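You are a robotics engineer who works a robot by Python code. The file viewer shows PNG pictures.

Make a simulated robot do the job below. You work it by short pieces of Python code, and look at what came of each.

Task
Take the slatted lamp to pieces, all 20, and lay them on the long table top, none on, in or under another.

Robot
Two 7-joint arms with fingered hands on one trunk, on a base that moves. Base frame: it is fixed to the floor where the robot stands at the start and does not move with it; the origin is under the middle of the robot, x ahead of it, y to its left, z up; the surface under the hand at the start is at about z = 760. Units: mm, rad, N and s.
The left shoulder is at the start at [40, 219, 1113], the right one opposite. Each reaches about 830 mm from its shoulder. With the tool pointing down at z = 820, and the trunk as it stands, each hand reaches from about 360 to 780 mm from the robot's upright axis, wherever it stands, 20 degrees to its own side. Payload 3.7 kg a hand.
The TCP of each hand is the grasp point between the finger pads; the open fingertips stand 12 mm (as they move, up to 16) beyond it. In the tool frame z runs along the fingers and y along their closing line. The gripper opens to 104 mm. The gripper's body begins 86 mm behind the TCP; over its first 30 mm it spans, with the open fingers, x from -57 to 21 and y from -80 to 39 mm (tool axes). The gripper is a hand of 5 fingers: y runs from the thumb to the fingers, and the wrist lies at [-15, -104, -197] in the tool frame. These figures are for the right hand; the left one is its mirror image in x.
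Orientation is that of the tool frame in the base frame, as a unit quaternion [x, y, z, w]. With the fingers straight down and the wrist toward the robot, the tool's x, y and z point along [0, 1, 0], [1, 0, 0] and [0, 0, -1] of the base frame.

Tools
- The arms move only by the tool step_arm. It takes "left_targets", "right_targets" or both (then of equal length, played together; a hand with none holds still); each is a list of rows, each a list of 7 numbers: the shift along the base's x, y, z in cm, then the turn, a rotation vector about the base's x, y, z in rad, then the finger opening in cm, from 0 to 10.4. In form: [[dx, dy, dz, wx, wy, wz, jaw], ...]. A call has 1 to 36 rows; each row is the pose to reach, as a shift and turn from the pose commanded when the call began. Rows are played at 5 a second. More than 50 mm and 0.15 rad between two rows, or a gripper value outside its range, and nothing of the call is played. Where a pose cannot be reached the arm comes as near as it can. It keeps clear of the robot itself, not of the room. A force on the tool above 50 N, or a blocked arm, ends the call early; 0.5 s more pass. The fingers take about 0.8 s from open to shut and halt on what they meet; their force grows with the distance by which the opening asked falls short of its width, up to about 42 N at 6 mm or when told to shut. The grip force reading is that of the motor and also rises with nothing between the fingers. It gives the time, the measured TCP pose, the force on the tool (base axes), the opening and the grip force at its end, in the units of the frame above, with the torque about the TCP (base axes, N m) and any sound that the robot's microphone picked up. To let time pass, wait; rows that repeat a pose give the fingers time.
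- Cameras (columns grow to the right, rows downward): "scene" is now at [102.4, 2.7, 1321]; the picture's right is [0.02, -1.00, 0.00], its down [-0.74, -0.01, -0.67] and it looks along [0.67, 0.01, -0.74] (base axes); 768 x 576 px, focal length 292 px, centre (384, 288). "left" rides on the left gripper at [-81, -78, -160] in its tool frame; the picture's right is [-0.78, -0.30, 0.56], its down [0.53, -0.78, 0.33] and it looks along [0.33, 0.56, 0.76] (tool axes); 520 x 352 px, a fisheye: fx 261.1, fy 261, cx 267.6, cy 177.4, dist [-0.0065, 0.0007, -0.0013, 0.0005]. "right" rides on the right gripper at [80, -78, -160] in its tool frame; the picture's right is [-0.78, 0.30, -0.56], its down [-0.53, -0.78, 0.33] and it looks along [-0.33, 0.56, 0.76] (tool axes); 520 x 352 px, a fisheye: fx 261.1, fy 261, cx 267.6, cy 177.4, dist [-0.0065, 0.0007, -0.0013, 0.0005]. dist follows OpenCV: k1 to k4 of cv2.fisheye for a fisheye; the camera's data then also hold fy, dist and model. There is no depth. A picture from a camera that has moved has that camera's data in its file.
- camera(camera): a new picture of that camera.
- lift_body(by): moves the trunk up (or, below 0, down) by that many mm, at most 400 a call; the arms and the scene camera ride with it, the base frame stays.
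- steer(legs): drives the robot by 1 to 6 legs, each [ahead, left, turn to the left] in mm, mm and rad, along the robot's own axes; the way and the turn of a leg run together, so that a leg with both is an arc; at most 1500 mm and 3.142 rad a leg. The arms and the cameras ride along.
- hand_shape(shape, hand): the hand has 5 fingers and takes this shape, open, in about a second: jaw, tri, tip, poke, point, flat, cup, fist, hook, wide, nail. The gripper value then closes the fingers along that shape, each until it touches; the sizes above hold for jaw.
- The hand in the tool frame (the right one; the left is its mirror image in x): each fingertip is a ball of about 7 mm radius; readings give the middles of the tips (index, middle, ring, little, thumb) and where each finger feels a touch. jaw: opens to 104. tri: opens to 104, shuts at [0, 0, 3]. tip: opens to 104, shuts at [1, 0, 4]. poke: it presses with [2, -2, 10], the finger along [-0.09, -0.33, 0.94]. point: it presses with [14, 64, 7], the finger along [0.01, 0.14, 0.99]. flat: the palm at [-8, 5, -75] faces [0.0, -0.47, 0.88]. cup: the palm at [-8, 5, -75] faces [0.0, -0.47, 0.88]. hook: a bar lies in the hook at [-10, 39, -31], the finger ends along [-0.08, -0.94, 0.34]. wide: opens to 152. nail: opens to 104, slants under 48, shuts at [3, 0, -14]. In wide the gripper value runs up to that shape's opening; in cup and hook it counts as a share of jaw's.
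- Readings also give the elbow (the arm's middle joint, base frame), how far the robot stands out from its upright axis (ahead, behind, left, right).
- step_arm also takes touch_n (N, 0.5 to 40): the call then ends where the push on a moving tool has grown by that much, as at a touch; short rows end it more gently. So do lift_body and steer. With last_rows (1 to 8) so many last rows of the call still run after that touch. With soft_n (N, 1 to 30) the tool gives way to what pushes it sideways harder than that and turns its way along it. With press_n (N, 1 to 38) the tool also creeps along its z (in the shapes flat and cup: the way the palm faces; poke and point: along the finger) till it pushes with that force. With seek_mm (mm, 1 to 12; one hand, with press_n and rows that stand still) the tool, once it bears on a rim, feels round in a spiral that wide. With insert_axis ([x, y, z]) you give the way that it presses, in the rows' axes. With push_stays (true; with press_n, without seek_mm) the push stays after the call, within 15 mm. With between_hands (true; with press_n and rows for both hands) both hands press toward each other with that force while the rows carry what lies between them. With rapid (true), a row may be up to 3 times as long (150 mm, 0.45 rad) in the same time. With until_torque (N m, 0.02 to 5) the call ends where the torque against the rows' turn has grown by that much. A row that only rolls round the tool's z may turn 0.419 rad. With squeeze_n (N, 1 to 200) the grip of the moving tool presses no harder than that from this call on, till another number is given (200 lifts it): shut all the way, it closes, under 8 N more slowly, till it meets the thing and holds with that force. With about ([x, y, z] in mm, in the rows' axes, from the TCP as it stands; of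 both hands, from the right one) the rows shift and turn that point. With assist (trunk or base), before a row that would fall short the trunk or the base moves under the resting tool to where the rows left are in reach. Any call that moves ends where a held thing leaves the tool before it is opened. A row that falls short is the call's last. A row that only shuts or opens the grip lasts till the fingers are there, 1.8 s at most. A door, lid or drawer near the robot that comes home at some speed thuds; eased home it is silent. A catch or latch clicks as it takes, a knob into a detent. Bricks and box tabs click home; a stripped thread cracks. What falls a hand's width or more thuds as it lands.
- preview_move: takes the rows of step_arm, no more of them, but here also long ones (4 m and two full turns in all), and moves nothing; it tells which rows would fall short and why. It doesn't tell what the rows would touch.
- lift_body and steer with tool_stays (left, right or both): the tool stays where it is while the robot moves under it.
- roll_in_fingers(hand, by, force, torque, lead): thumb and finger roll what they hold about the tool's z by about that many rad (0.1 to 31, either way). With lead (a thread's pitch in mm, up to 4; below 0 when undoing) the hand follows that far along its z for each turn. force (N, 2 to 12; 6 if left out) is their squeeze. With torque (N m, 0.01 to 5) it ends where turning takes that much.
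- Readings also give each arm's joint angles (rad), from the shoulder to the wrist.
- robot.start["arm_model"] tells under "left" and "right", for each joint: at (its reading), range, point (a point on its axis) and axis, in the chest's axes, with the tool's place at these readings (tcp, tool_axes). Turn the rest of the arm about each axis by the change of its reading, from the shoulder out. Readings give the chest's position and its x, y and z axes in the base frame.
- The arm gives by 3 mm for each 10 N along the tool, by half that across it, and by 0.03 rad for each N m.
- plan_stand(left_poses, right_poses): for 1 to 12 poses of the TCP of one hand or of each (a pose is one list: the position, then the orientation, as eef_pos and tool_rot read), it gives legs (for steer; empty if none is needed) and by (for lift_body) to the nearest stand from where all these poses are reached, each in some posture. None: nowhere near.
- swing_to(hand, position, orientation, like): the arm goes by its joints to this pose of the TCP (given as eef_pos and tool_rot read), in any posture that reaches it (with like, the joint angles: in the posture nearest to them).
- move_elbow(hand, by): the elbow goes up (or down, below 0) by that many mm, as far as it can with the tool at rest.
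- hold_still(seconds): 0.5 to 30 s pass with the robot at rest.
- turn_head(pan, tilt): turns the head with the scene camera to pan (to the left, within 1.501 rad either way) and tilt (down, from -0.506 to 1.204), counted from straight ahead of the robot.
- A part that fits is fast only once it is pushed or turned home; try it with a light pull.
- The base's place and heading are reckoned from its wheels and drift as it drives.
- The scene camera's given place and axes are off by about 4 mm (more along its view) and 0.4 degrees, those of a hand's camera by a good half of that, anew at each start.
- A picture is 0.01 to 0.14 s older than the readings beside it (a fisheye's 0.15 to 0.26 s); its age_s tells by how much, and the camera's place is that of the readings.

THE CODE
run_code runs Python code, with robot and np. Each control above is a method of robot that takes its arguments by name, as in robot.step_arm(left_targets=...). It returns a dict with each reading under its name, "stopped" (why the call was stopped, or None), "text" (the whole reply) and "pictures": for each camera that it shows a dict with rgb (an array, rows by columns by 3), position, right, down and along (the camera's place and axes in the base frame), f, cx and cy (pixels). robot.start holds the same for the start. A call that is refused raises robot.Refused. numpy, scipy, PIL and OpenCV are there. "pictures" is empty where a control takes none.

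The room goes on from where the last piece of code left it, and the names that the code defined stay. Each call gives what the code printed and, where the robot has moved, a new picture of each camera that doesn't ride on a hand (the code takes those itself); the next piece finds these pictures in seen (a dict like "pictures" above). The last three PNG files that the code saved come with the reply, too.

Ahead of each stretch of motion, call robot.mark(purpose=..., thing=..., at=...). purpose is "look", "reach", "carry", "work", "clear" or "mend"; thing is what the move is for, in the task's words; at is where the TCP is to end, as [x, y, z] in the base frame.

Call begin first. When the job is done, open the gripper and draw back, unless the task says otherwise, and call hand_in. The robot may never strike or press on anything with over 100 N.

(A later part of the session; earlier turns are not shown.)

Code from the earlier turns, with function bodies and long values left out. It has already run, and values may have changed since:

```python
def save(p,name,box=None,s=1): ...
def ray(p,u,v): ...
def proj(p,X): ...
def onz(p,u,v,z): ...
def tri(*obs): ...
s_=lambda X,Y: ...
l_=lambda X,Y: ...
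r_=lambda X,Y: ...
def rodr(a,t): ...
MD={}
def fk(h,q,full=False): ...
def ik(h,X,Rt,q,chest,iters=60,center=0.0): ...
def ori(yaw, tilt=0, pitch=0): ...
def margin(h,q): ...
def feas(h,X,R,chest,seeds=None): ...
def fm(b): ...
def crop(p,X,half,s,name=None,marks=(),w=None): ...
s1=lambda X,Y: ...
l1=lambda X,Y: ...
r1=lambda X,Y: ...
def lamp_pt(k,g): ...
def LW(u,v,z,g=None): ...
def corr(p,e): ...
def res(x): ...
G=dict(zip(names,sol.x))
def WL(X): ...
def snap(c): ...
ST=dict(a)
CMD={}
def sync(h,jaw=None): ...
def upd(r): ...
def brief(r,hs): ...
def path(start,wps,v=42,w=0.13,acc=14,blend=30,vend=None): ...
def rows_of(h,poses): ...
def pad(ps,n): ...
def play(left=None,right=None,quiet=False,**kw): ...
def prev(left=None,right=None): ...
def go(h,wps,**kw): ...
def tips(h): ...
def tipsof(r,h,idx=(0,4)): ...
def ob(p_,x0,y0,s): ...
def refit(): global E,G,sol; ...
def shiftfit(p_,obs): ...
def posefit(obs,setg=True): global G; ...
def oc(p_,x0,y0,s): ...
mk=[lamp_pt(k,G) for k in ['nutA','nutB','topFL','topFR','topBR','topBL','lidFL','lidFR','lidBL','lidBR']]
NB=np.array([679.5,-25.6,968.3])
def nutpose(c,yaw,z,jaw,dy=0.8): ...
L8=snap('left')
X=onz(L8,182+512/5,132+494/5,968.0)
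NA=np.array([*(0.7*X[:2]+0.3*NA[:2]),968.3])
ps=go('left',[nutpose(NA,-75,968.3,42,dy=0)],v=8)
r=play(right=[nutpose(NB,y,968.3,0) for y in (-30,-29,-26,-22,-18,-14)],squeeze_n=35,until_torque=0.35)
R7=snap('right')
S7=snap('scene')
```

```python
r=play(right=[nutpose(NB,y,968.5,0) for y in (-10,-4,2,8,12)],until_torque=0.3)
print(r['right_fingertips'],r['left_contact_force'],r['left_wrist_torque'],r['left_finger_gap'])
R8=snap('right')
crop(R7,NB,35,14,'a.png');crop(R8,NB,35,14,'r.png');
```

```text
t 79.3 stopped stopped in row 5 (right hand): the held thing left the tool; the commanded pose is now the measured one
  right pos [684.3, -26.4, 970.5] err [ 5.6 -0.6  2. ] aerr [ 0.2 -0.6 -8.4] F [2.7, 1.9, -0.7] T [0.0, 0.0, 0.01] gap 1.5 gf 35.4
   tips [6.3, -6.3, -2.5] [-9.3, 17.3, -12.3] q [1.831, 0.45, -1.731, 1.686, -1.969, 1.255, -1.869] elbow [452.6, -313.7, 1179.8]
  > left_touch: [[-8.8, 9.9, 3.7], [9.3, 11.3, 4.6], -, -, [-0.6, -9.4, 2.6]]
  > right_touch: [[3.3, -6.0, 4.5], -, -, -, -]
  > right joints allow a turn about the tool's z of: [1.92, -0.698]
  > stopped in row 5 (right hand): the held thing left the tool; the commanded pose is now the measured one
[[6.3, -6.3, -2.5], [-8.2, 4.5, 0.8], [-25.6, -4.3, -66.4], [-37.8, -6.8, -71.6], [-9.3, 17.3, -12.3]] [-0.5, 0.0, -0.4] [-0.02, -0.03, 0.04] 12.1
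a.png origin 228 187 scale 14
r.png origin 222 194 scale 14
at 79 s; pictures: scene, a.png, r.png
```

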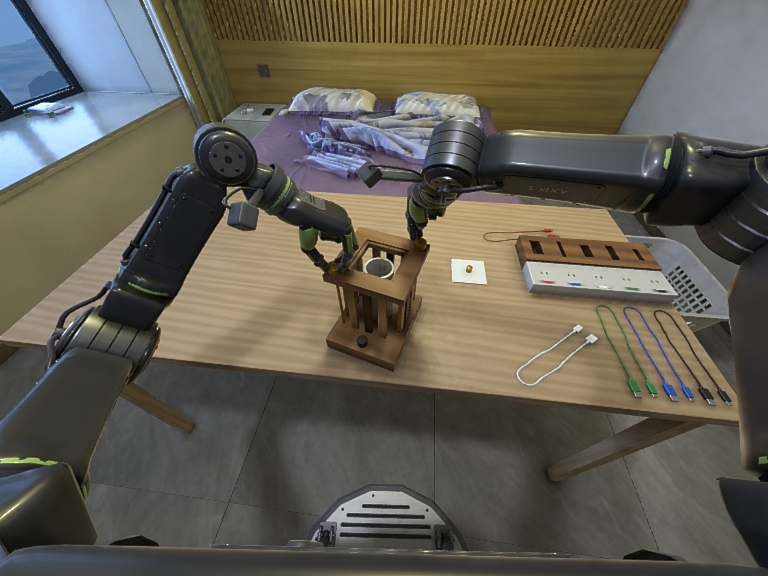

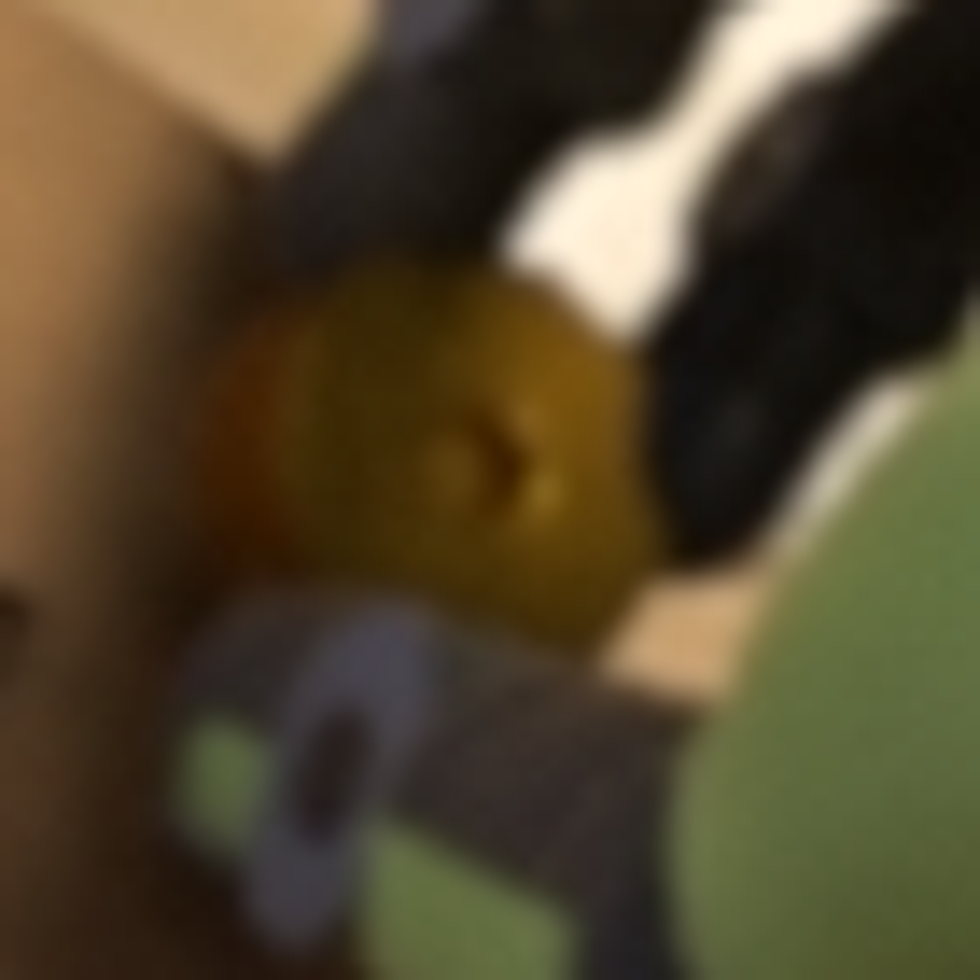

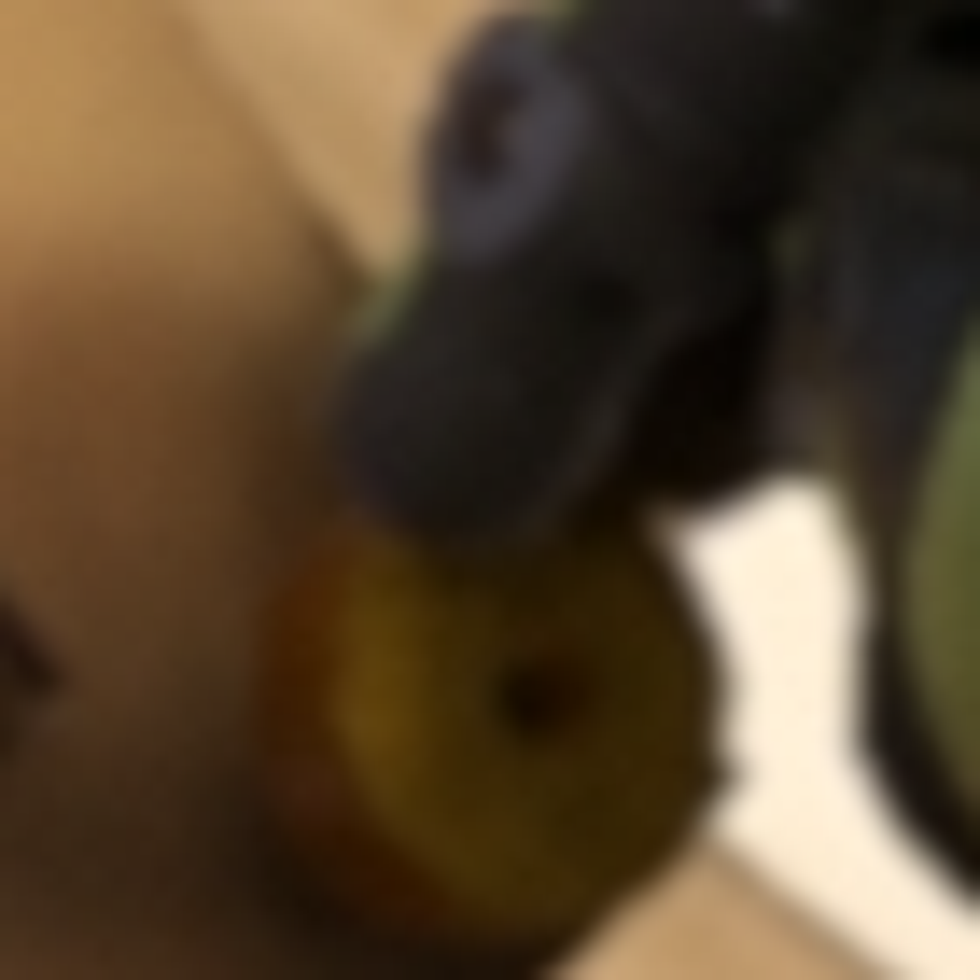

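```python
robot.mark(purpose='mend',thing='brass nut, far right',at=[684,-26,1000])
p0,R_,_=CMD['right']
r=play(right=[(p0+[0,0,4],R_,30),(p0+[0,0,14],R_,44),(p0+[0,-3,26],R_,44),(p0+[0,-5,32],R_,44),(p0+[0,-5,32],R_,44),(p0+[0,-5,32],R_,44)])
p0,R_,_=CMD['left']
r=play(left=[(p0,R_,0)],squeeze_n=10);print(r['left_fingertips'])
R9=snap('right');S9=snap('scene');L9=snap('left')
crop(R9,(650,20,954),140,3,'r.png',mk,w=170);crop(S9,(640,50,880),85,6,'a.png',mk);crop(L9,NA,150,3,'l.png',mk,w=170);
```

```text
t 81.2 stopped None
  right pos [683.9, -32.1, 1000.8] err [-0.4 -0.7 -1.7] aerr [-0.   0.2 -0.3] F [0.1, 0.6, -0.6] T [-0.01, 0.01, -0.01] gap 43.6 gf 0.1
   tips [9.0, 28.9, 4.1] [-0.1, -30.9, 2.1] q [1.88, 0.459, -1.698, 1.672, -1.906, 1.295, -1.915] elbow [449.8, -317.7, 1196.9]
  > left_mean force: [3.79, -0.51, -0.06]
  > left_touch: [[-8.9, 10.0, 3.9], [5.1, 11.3, 6.5], -, -, [-0.2, -11.7, 1.2]]
  > right_mean force: [-0.05, -0.05, -0.04]
  > right joints allow a turn about the tool's z of: [1.92, -0.698]
t 81.9 stopped None
  left pos [600.6, 124.0, 968.1] err [ 0.7 -0.  -0.2] aerr [ 0.1  0.  -0.2] F [2.2, -1.4, -0.3] T [0.0, 0.03, 0.0] gap 12.4 gf 10.2
   tips [-9.3, 11.3, 3.3] [-0.4, -13.5, 2.3] q [1.051, 0.52, -0.611, 1.759, 1.408, -1.667, -0.344] elbow [421.9, 388.9, 986.7]
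  > left_mean force: [2.86, -1.08, -0.43]
  > left_touch: [[-9.8, 10.2, 4.1], [7.0, 11.3, 4.6], -, -, [-0.8, -11.2, 1.6]]
  > right_mean force: [-0.12, 0.09, -0.25]
  > left joints allow a turn about the tool's z of: [2.618, -2.618]
[[-9.3, 11.3, 3.3], [8.9, 11.0, 1.6], [24.9, -3.8, -65.7], [37.1, -5.6, -71.4], [-0.4, -13.5, 2.3]]
r.png origin -2 94 scale 3
a.png origin 291 198 scale 6
l.png origin 105 77 scale 3
at 82 s; pictures: scene, r.png, a.png, l.png
```

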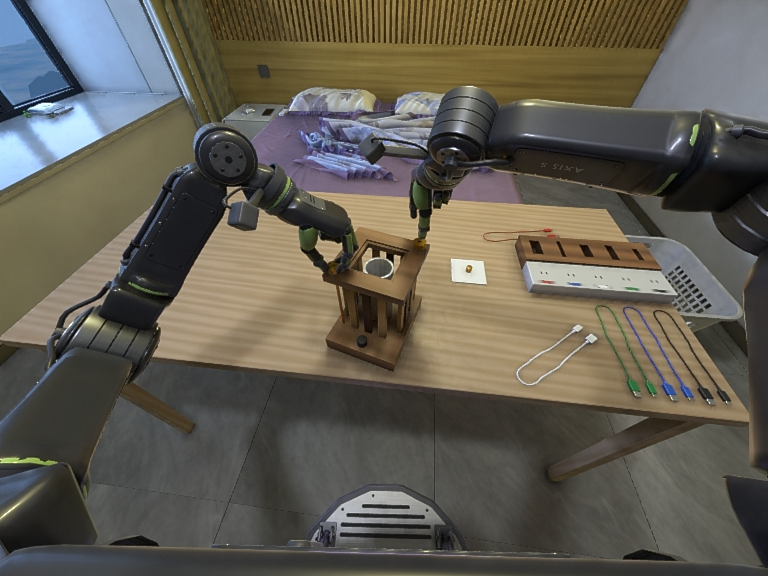

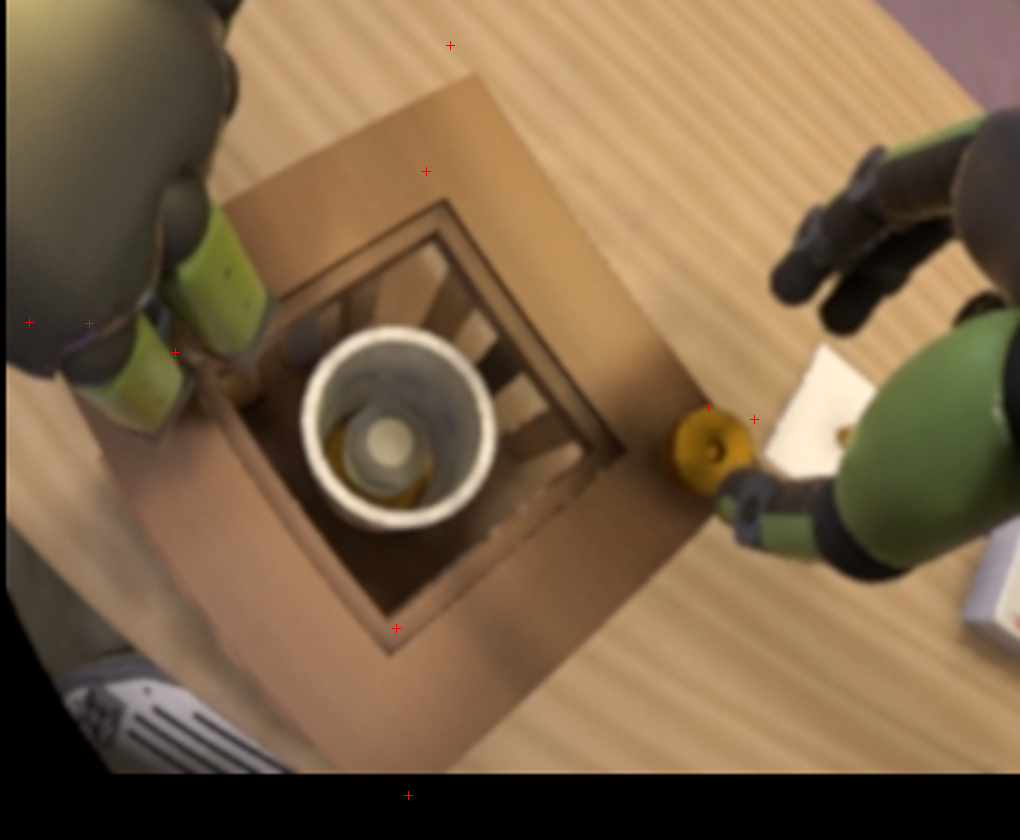

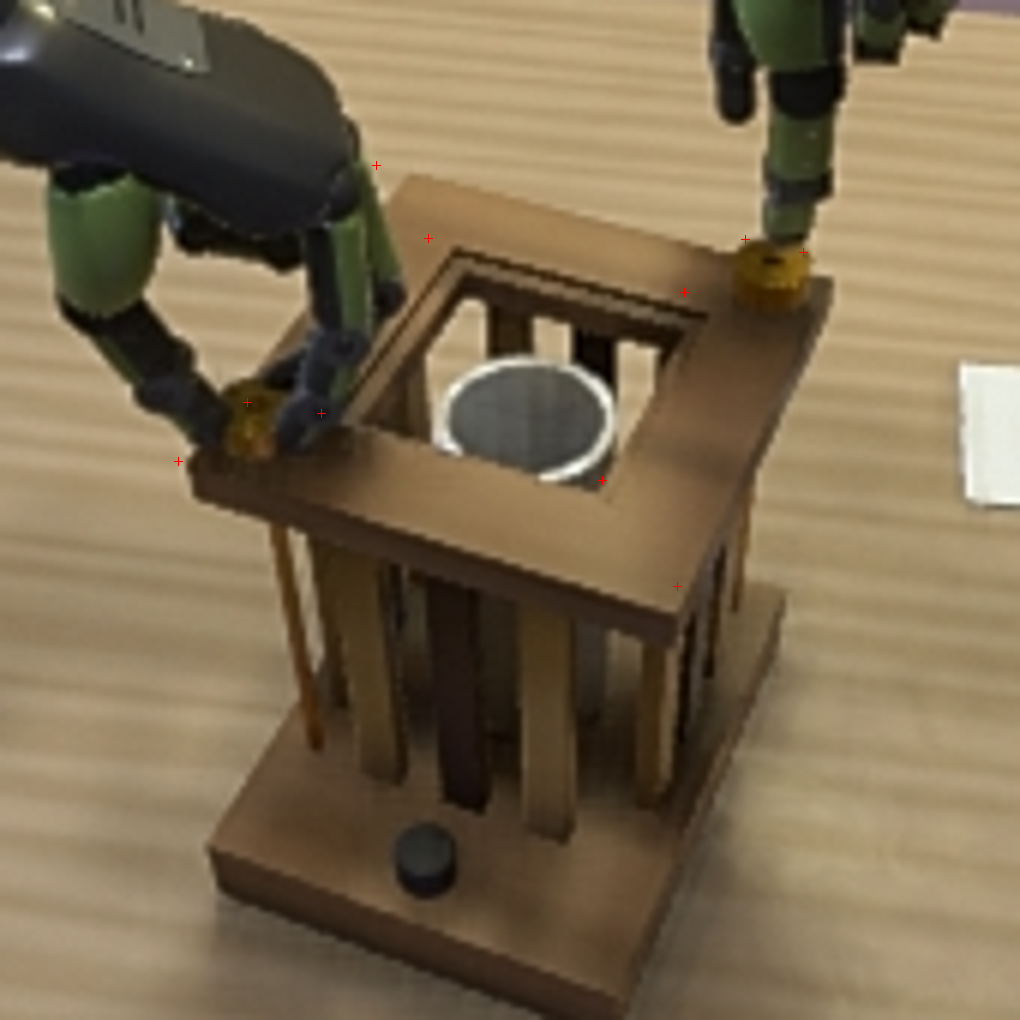

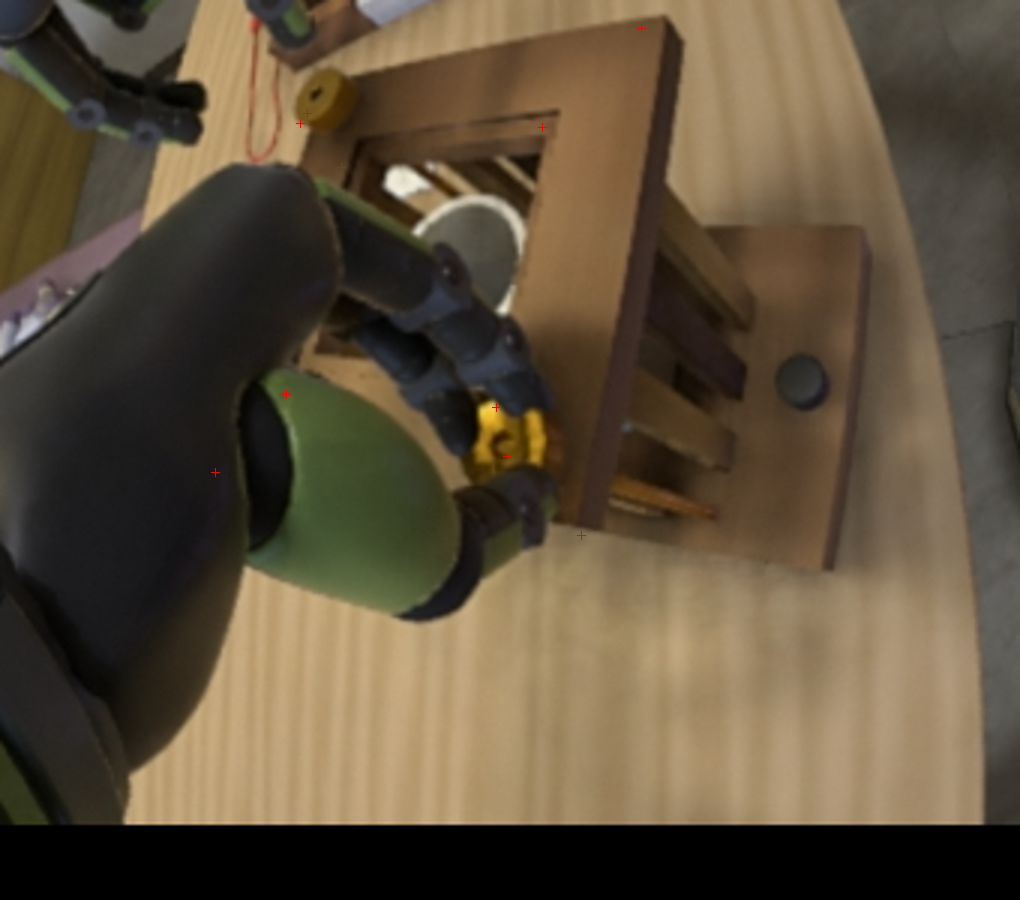

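```python
o=oc(S9,291,198,6);os_=[('topFL',)+o(187,462),('topFR',)+o(676,615),('topBR',)+o(834,279),('topBL',)+o(410,173),('nutB',)+o(772,260),('baseFL',)+o(207,847),('baseBR',)+o(787,591),('lidBL',)+o(455,250),('lidBR',)+o(708,314)]
o=oc(R9,-2,94,3);or_=[('topBL',)+o(476,71),('nutB',)+o(714,451),('lidBR',)+o(628,451),('lidBL',)+o(445,198),('lidFR',)+o(390,657)]
o=oc(L9,105,77,3);ol_=[('topFR',)+o(667,15),('topFL',)+o(579,526),('nutB',)+o(317,94),('baseFR',)+o(863,227),('baseFL',)+o(823,569),('lidFR',)+o(560,110)]
for ob_ in (os_,or_,ol_):posefit(ob_,False)
posefit(os_+or_+ol_)
NB=lamp_pt('nutB',G);print(NB,lamp_pt('nutA',G))
chest=np.array(ST['chest position'])
qr=np.array(ST['right_joint angles'])
qnf=np.array([1.1,0.5,-0.6,1.7,1.4,-1.7,0.0])
best=[]
rng_=np.random.default_rng(0)
for i in range(30):
    s=rng_.uniform(MD['right']['rng'][:,0],MD['right']['rng'][:,1])*0.8
    q,e,an,pp=ik('right',NB+[0,0,50],ori(75),s,chest,center=0.3,iters=100)
    if e<2 and an<.02:print(q.round(2),pp[3].round(),round(margin('right',q),2))
```

```text
pose [634.4  44.5 -21. ] res [-0.   0.  -0.1 -0.4 -0.2 -0.1 -0.1 -0.1  0.1  0.5  0.4  0.2 -0.2  0.7
  0.  -0.4  0.1 -0.1]
pose [635.7  44.5 -21.2] res [-0.3  0.2  0.8  0.5 -0.3 -0.4 -0.1  0.2 -0.  -0.6]
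pose [635.2  43.7 -21. ] res [-0.2  0.8 -0.2 -0.9  1.3  0.4 -0.3  0.3  0.1 -0.6  0.6  0.7]
pose [635.3  44.3 -21. ] res [ 0.2 -0.3  0.1 -0.8 -0.2 -0.4  0.  -0.4  0.2  0.1  0.6 -0.1 -0.1  0.4
  0.1 -0.7  0.2 -0.4 -0.8  0.5  0.9  0.6 -0.3 -0.2 -0.5  0.6  0.4  0.
 -0.2  1.2 -0.1 -0.3  1.2  0.8 -0.3  0.6  0.1 -0.2  0.5  1.1]
[669.84539684 -33.2498701  968.14423326] [600.79169157 121.75861506 968.14423326]
[ 1.53  0.48 -1.15  1.34 -1.41  1.37  2.69] [ 458. -326. 1108.] 0.31
[ 1.43  0.43 -0.96  1.34  1.59 -1.49 -0.44] [ 463. -312. 1081.] 0.52
[ 1.46  0.45 -1.02  1.34  1.63 -1.45 -0.44] [ 462. -316. 1089.] 0.55
[ 1.64  0.52 -1.34  1.34  1.87 -1.26 -0.48] [ 453. -334. 1136.] 0.74
[ 1.36  0.38 -0.83  1.34  1.49 -1.57 -0.44] [ 465. -298. 1062.] 0.43
[ 2.07  0.47 -2.06  1.34 -0.67  0.93  2.41] [ 430. -321. 1241.] 0.51
[ 1.39  0.4  -0.89  1.34  1.53 -1.54 -0.44] [ 464. -304. 1070.] 0.47
[ 1.53  0.48 -1.16  1.34 -1.41  1.37  2.69] [ 458. -326. 1109.] 0.31
[ 1.53  0.48 -1.15  1.34 -1.41  1.37  2.69] [ 458. -326. 1108.] 0.31
at 82 s; pictures: none, as the robot has not moved
```

```python
qnf=np.array([1.46,0.45,-1.02,1.34,1.63,-1.45,-0.44])
def cont(h,poses,q,chest,center=0.15):
    out=[]
    for X,R in poses:
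        q,e,an,pp=ik(h,X,R,q,chest,center=center);out.append((q,e,an,pp))
    return out
for nm,seed in (('cur',qr),('nf',qnf)):
    for t in (90,75,60,0,-50,-60,-70):
        ys=range(-30,76,15) if t>0 else range(-45,151,15)
        print(nm,t,[(y,fm(feas('right',NB,ori(y,t),chest,[seed]))) for y in ys])
for t,y in ((75,0),(75,24),(75,55),(-60,70),(-60,110)):
    b=feas('right',NB,ori(y,t),chest,[qnf]);print(t,y,b and (b[1].round(2),b[2][3].round(),b[2][5].round()))
```

```text
cur 90 [(-30, '0.10'), (-15, '0.51'), (0, '0.79'), (15, '0.23'), (30, '0.07'), (45, ' -- '), (60, ' -- '), (75, ' -- ')]
cur 75 [(-30, '0.03'), (-15, '0.34'), (0, '0.72'), (15, '0.32'), (30, '0.08'), (45, ' -- '), (60, ' -- '), (75, ' -- ')]
cur 60 [(-30, '0.03'), (-15, '0.36'), (0, '0.67'), (15, '0.46'), (30, '0.11'), (45, ' -- '), (60, ' -- '), (75, ' -- ')]
cur 0 [(-45, '0.39'), (-30, '0.49'), (-15, '0.60'), (0, '0.72'), (15, '0.78'), (30, '0.55'), (45, '0.15'), (60, ' -- '), (75, ' -- '), (90, ' -- '), (105, ' -- '), (120, ' -- '), (135, ' -- '), (150, ' -- ')]
cur -50 [(-45, ' -- '), (-30, '0.03'), (-15, '0.17'), (0, '0.28'), (15, '0.39'), (30, '0.45'), (45, '0.48'), (60, '0.35'), (75, '0.24'), (90, '0.11'), (105, '0.15'), (120, '0.03'), (135, '0.03'), (150, ' -- ')]
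cur -60 [(-45, ' -- '), (-30, ' -- '), (-15, '0.09'), (0, '0.19'), (15, '0.29'), (30, '0.37'), (45, '0.38'), (60, '0.16'), (75, '0.05'), (90, '0.07'), (105, '0.03'), (120, ' -- '), (135, ' -- '), (150, ' -- ')]
cur -70 [(-45, ' -- '), (-30, ' -- '), (-15, ' -- '), (0, '0.11'), (15, '0.19'), (30, '0.29'), (45, '0.27'), (60, '0.03'), (75, ' -- '), (90, ' -- '), (105, ' -- '), (120, ' -- '), (135, ' -- '), (150, ' -- ')]
nf 90 [(-30, '0.47'), (-15, '0.59'), (0, '0.79'), (15, '0.79'), (30, '0.69'), (45, '0.34'), (60, ' -- '), (75, ' -- ')]
nf 75 [(-30, '0.39'), (-15, '0.52'), (0, '0.72'), (15, '0.95'), (30, '0.74'), (45, '0.42'), (60, ' -- '), (75, ' -- ')]
nf 60 [(-30, '0.39'), (-15, '0.49'), (0, '0.67'), (15, '0.90'), (30, '0.79'), (45, '0.51'), (60, '0.17'), (75, ' -- ')]
nf 0 [(-45, '0.14'), (-30, '0.22'), (-15, '0.34'), (0, '0.47'), (15, '0.60'), (30, '0.71'), (45, '0.75'), (60, '0.73'), (75, '0.65'), (90, '0.53'), (105, '0.38'), (120, '0.22'), (135, '0.05'), (150, ' -- ')]
nf -50 [(-45, ' -- '), (-30, '0.03'), (-15, '0.03'), (0, '0.08'), (15, '0.15'), (30, '0.26'), (45, '0.41'), (60, '0.48'), (75, '0.46'), (90, '0.51'), (105, '0.63'), (120, '0.80'), (135, '0.66'), (150, '0.40')]
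nf -60 [(-45, ' -- '), (-30, ' -- '), (-15, '0.03'), (0, '0.03'), (15, '0.06'), (30, '0.15'), (45, '0.32'), (60, '0.44'), (75, '0.39'), (90, '0.43'), (105, '0.55'), (120, '0.72'), (135, '0.73'), (150, '0.45')]
nf -70 [(-45, ' -- '), (-30, ' -- '), (-15, ' -- '), (0, '0.03'), (15, '0.03'), (30, '0.06'), (45, '0.25'), (60, '0.42'), (75, '0.36'), (90, '0.38'), (105, '0.50'), (120, '0.67'), (135, '0.76'), (150, '0.47')]
75 0 (array([ 0.71,  0.75, -0.73,  1.8 ,  1.42, -0.52,  1.01]), array([ 338., -400.,  937.]), array([ 565., -228., 1005.]))
75 24 (array([ 0.78,  0.47, -0.46,  1.36,  1.84, -1.14,  0.35]), array([ 383., -329.,  918.]), array([ 653., -253., 1005.]))
75 55 (array([ 1.28,  0.09, -0.24,  0.23,  1.58, -1.88, -0.29]), array([ 478., -217., 1041.]), array([ 769., -230., 1005.]))
-60 70 (array([ 1.18,  0.59, -1.25,  2.11,  0.32, -1.24, -0.11]), array([ 425., -356., 1014.]), array([ 481.,  -76., 1080.]))
-60 110 (array([ 0.99,  0.77, -0.92,  1.91,  1.39, -0.75, -1.39]), array([ 375., -404.,  990.]), array([ 552., -187., 1080.]))
at 82 s; pictures: none, as the robot has not moved
```

```python
r=upd(robot.hand_shape(shape='tip',hand='right'));sync('right',104)
NB=np.array([669.5,-33.2,962.3])
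def sidepose(c,yaw,tilt,jaw,back=0,zc=2.5):
    R=ori(yaw,tilt);return (np.array(c)-R[:,2]*(zc+back),R,jaw)
A1=sidepose(NB,-18,72,46,back=50);A2=sidepose(NB,-18,72,46,back=24)
ps=go('right',[(A1[0]+[0,0,14],A1[1],46),A2])
prev(right=ps+[sidepose(NB,y,72,30) for y in (-18,-10,0,10,20,25,30)])
q=np.array(ST['right_joint angles'])
for (q_,e,an,pp) in cont('right',[(p_[0],p_[1]) for p_ in ps]+[sidepose(NB,y,72,30)[:2] for y in (-18,-10,0,10,20,25,30)],q,chest,0.05):print(q_.round(2),round(e,1),pp[3].round())
```

```text
preview 20 rows: every row is in reach
right fingertips at the last pose, as now bent (base frame): [[720.0, -4.0, 963.0], [689.0, -74.0, 969.0], [695.0, -91.0, 957.0], [698.0, -99.0, 949.0], [618.0, -62.0, 963.0]]
[ 1.87  0.49 -1.7   1.68 -1.91  1.26 -1.89] 0.0 [ 446. -326. 1194.]
[ 1.84  0.55 -1.68  1.73 -1.93  1.21 -1.84] 0.0 [ 440. -343. 1185.]
[ 1.8   0.63 -1.64  1.8  -1.97  1.15 -1.76] 0.0 [ 430. -365. 1171.]
[ 1.74  0.71 -1.6   1.86 -2.02  1.08 -1.68] 0.0 [ 419. -386. 1153.]
[ 1.67  0.78 -1.54  1.91 -2.07  1.01 -1.61] 0.0 [ 406. -405. 1134.]
[ 1.58  0.85 -1.48  1.96 -2.13  0.93 -1.53] 0.0 [ 392. -421. 1115.]
[ 1.48  0.91 -1.41  2.01 -2.2   0.85 -1.44] 0.0 [ 377. -434. 1094.]
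[ 1.35  0.97 -1.33  2.04 -2.28  0.77 -1.35] 0.0 [ 362. -444. 1073.]
[ 1.21  1.   -1.22  2.07 -2.38  0.7  -1.25] 0.0 [ 346. -452. 1051.]
[ 1.03  1.02 -1.08  2.09 -2.48  0.63 -1.16] 0.0 [ 329. -455. 1025.]
[ 0.82  0.99 -0.91  2.11 -2.57  0.58 -1.11] 0.0 [ 314. -452.  993.]
[ 0.7   0.9  -0.8   2.09 -2.6   0.61 -1.17] 0.0 [ 313. -434.  960.]
[ 0.63  0.82 -0.72  2.07 -2.6   0.64 -1.25] 0.0 [ 314. -417.  936.]
[ 0.59  0.7  -0.68  2.03 -2.63  0.69 -1.32] 0.0 [ 322. -389.  912.]
[ 0.7   0.78 -0.78  1.94 -2.32  0.54 -1.54] 0.0 [ 331. -408.  940.]
[ 0.94  0.87 -1.06  1.8  -1.69  0.35 -2.03] 0.0 [ 350. -426.  990.]
[ 0.89  0.78 -0.91  1.64 -1.23  0.58 -2.58] 0.0 [ 360. -407.  972.]
[ 0.88  0.66 -0.77  1.45 -1.12  0.87 -2.8 ] 0.0 [ 378. -377.  957.]
[ 0.89  0.59 -0.71  1.35 -1.12  1.02 -2.87] 0.0 [ 389. -359.  952.]
[ 0.92  0.52 -0.67  1.23 -1.12  1.16 -2.95] 0.0 [ 402. -341.  953.]
at 83 s; pictures: scene
```

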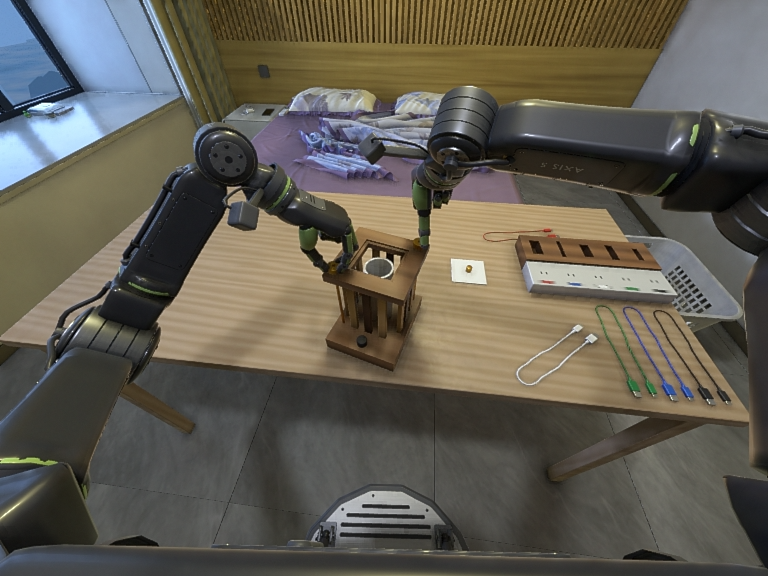

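```python
robot.mark(purpose='reach',thing='brass nut, far right',at=list(NB))
r=play(right=ps+[ps[-1]]*2)
R10=snap('right');S10=snap('scene')
mk=[lamp_pt(k,G) for k in ['nutA','nutB','topFL','topFR','topBR','topBL','lidFL','lidFR','lidBL','lidBR']]
crop(R10,NB,100,5,'r.png',mk+tips('right'));crop(S10,NB,60,8,'a.png',mk+tips('right'));
```

```text
t 86.1 stopped None
  right pos [661.4, -56.8, 970.6] err [-0.3  0.4  0.1] aerr [-0.2  0.   0.2] F [0.2, -0.1, 0.3] T [-0.01, 0.0, -0.02] gap 44.9 gf 0.0
   tips [-0.6, 30.3, 4.1] [-1.0, -30.2, 2.9] q [0.923, 0.962, -1.114, 2.077, -2.824, 0.539, -0.836] elbow [328.4, -446.0, 1000.8]
  > left_mean force: [2.38, -0.86, 0.36]
  > left_touch: [[-8.1, 9.6, 4.3], [8.4, 9.9, 5.1], -, -, [-1.6, -10.7, 2.0]]
  > right_mean force: [0.34, -0.06, 0.18]
  > right joints allow a turn about the tool's z of: [6.283, -2.618]
r.png origin 145 127 scale 5
a.png origin 359 184 scale 8
at 86 s; pictures: scene, r.png, a.png
```

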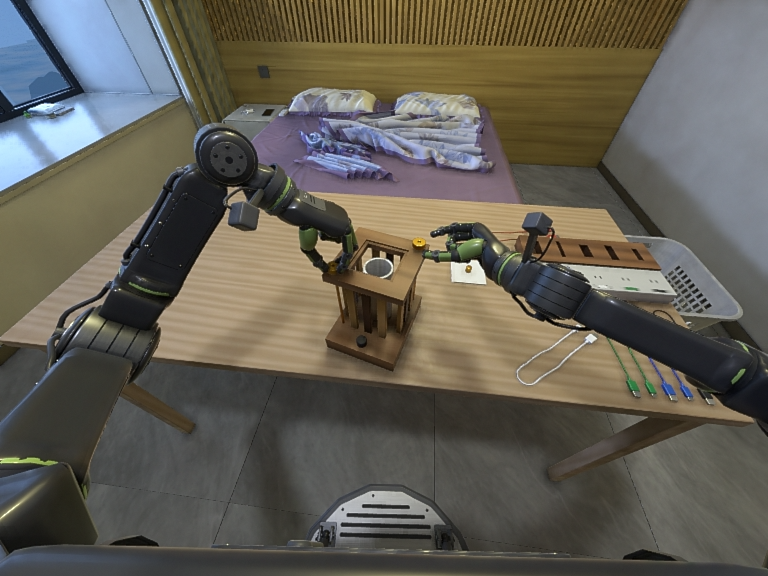

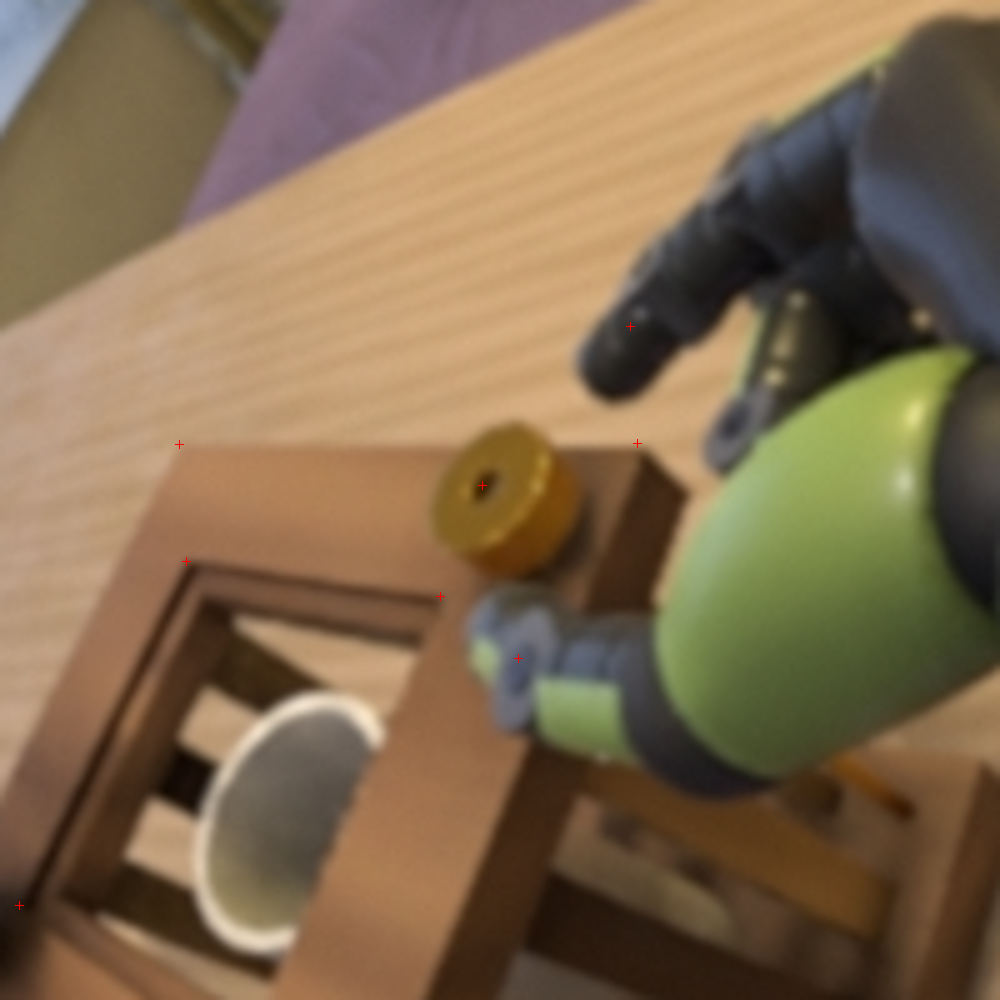

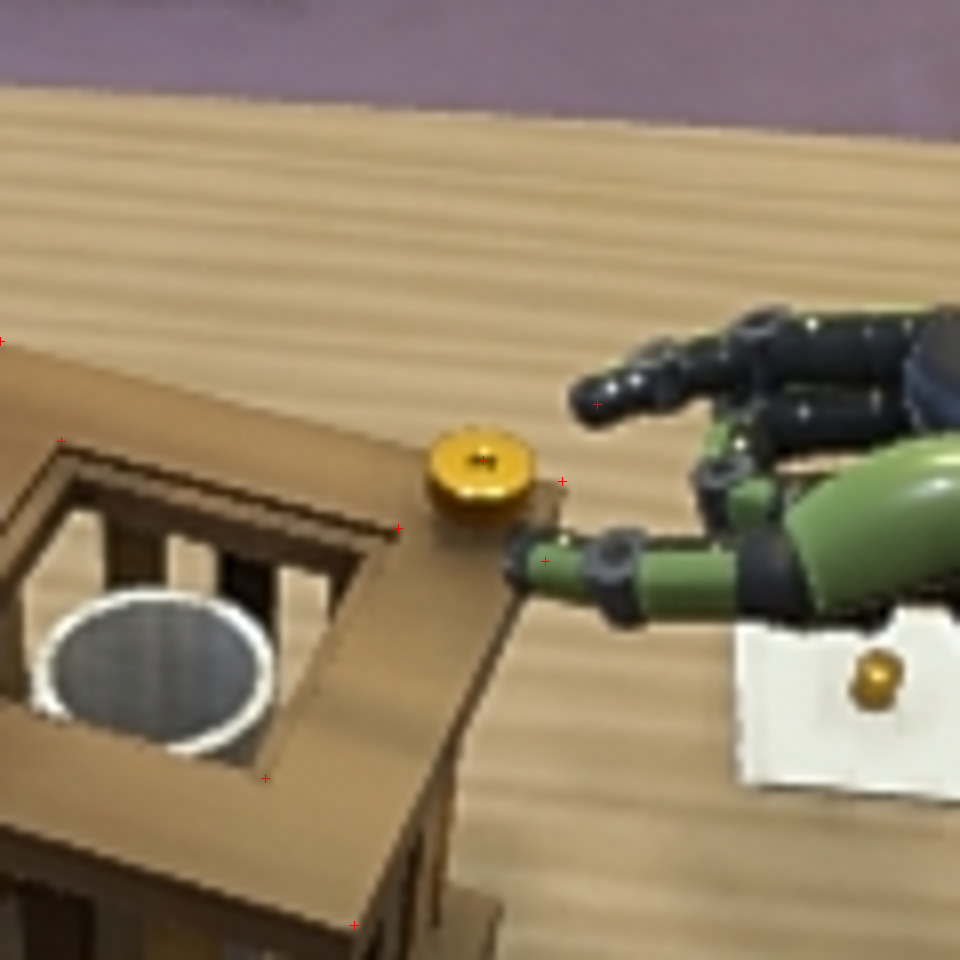

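```python
ps=go('right',[sidepose(NB,-18,72,42)],v=9)
r=play(right=ps,touch_n=4)
if not r['stopped']:
    robot.mark(purpose='work',thing='brass nut, far right',at=list(NB))
    r=play(right=[sidepose(NB,-18,72,30),sidepose(NB,-18,72,0)],squeeze_n=34)
    r=play(right=[sidepose(NB,y,72,0) for y in (-18,-17,-14,-10,-6,-3)],until_torque=0.6)
    print(r['left_contact_force'],r['left_wrist_torque'])
R10=snap('right');S10=snap('scene')
crop(R10,NB,60,8,'r.png',mk+tips('right'));crop(S10,NB,60,8,'a.png',mk+tips('right'));
```

```text
t 87.5 stopped None
  right pos [668.2, -34.8, 963.0] err [-0.6  0.7 -0.1] aerr [-0.3 -0.2  0.2] F [0.1, 0.4, 0.0] T [-0.01, -0.01, 0.0] gap 39.8 gf 0.0
   tips [0.4, 26.8, 3.9] [-0.6, -28.0, 1.8] q [0.857, 0.859, -1.045, 2.04, -2.827, 0.588, -0.911] elbow [342.8, -425.2, 977.3]
  > left_touch: [[-8.0, 9.0, 3.9], [8.8, 10.5, 5.3], -, -, [-1.4, -11.3, 1.9]]
  > right joints allow a turn about the tool's z of: [6.283, -2.618]
t 89.0 stopped None
  right pos [667.9, -34.7, 962.8] err [-0.9  0.8 -0.3] aerr [-0.2  0.   0.2] F [-0.2, 0.3, -0.4] T [-0.02, -0.03, -0.05] gap 20.4 gf 33.9
   tips [0.1, 16.3, 3.4] [0.2, -15.0, 1.5] q [0.855, 0.859, -1.045, 2.042, -2.829, 0.59, -0.909] elbow [342.8, -425.2, 977.3]
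  > left_mean force: [2.77, -0.93, 0.36]
  > left_touch: [[-8.2, 9.0, 4.0], [8.5, 9.5, 4.6], -, -, [-1.6, -10.8, 1.7]]
  > right_mean force: [0.23, 0.21, 0.09]
  > right_touch: [[1.3, 13.4, 3.2], -, -, -, [0.7, -11.2, 2.4]]
  > right joints allow a turn about the tool's z of: [6.283, -2.618]
t 90.6 stopped None
  right pos [670.6, -35.2, 963.4] err [1.2 0.4 0.3] aerr [ 0.1  0.  -0.1] F [-1.5, 2.5, -0.3] T [0.01, -0.05, -0.33] gap 19.4 gf 33.7
   tips [0.8, 15.8, 2.4] [1.1, -16.1, 1.7] q [1.213, 0.941, -1.442, 1.859, -2.239, 0.166, -1.33] elbow [357.9, -442.7, 1045.4]
  > left_touch: [[-7.9, 8.9, 4.6], [7.9, 10.2, 4.8], -, -, [-2.4, -10.6, 2.5]]
  > right_touch: [[1.0, 12.5, 2.9], -, -, -, [0.6, -12.2, 0.0]]
  > right joints allow a turn about the tool's z of: [6.283, -2.793]
[2.6, -2.2, -0.1] [0.01, -0.03, 0.0]
r.png origin 200 163 scale 8
a.png origin 359 184 scale 8
at 91 s; pictures: scene, r.png, a.png
```

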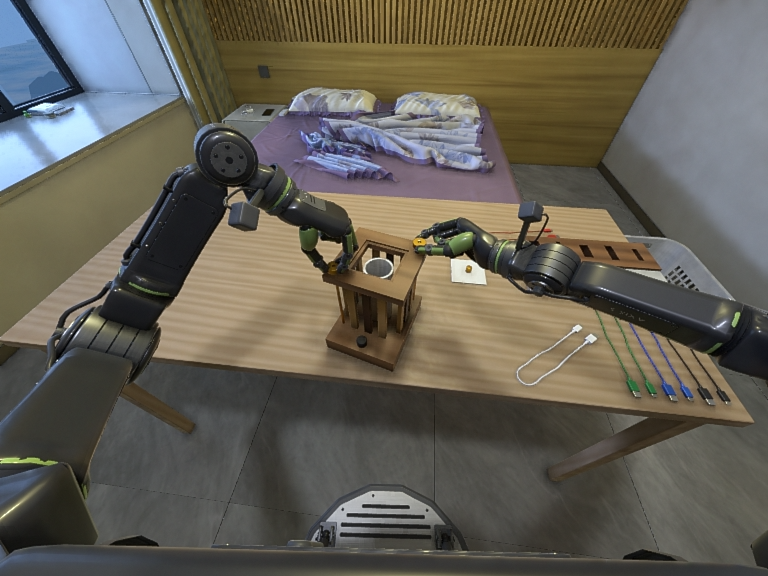

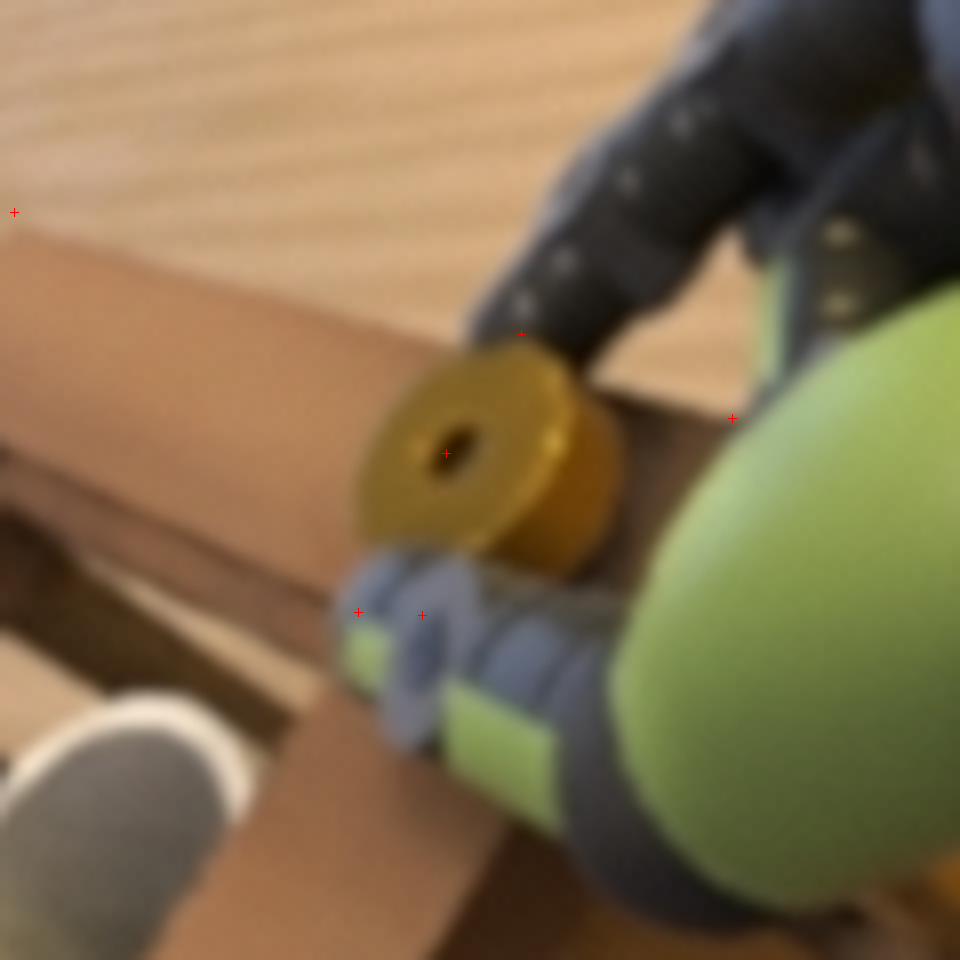

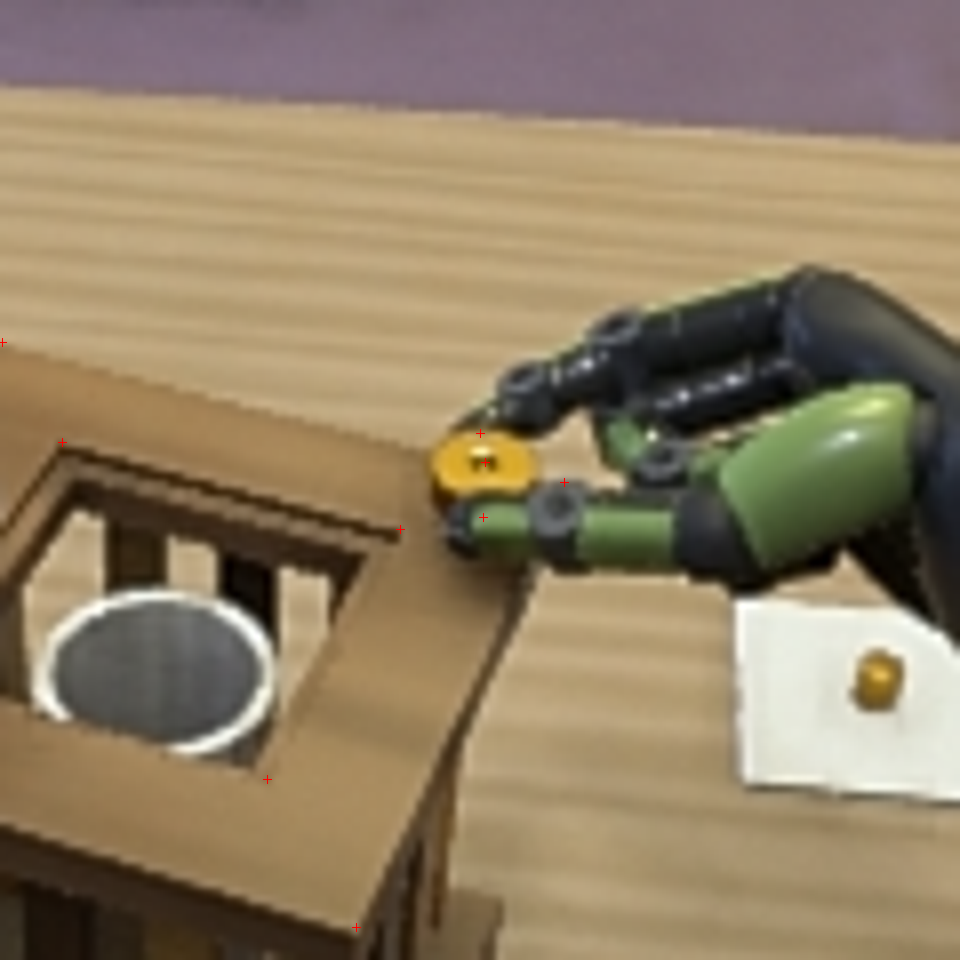

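```python
r=play(right=[sidepose(NB,y,72,0) for y in (0,3,6,9,12)],until_torque=0.4)
print(r['left_contact_force'],r['left_wrist_torque'])
R11=snap('right');S11=snap('scene')
crop(R11,NB,60,8,'r.png',mk+tips('right'));crop(S11,NB,60,8,'a.png',mk+tips('right'));
```

```text
t 92.1 stopped None
  right pos [671.1, -35.1, 963.9] err [1.1 0.4 0.8] aerr [ 0.2 -0.  -0.2] F [-0.6, 1.2, 0.3] T [-0.03, -0.04, -0.2] gap 19.5 gf 33.5
   tips [0.1, 16.6, 2.7] [1.1, -16.1, 1.7] q [1.866, 0.731, -2.349, 1.625, -2.229, -0.471, -1.031] elbow [407.2, -395.5, 1169.7]
  > left_touch: [[-8.6, 10.5, 4.2], [7.0, 10.9, 5.9], -, -, [-1.7, -10.1, 2.2]]
  > right_touch: [[0.9, 12.4, 3.5], -, -, -, [0.4, -11.3, 0.9]]
  > right joints allow a turn about the tool's z of: [0.349, -1.745]
[3.0, -1.0, -1.1] [0.02, 0.02, 0.06]
r.png origin 200 164 scale 8
a.png origin 359 183 scale 8
at 92 s; pictures: scene, r.png, a.png
```

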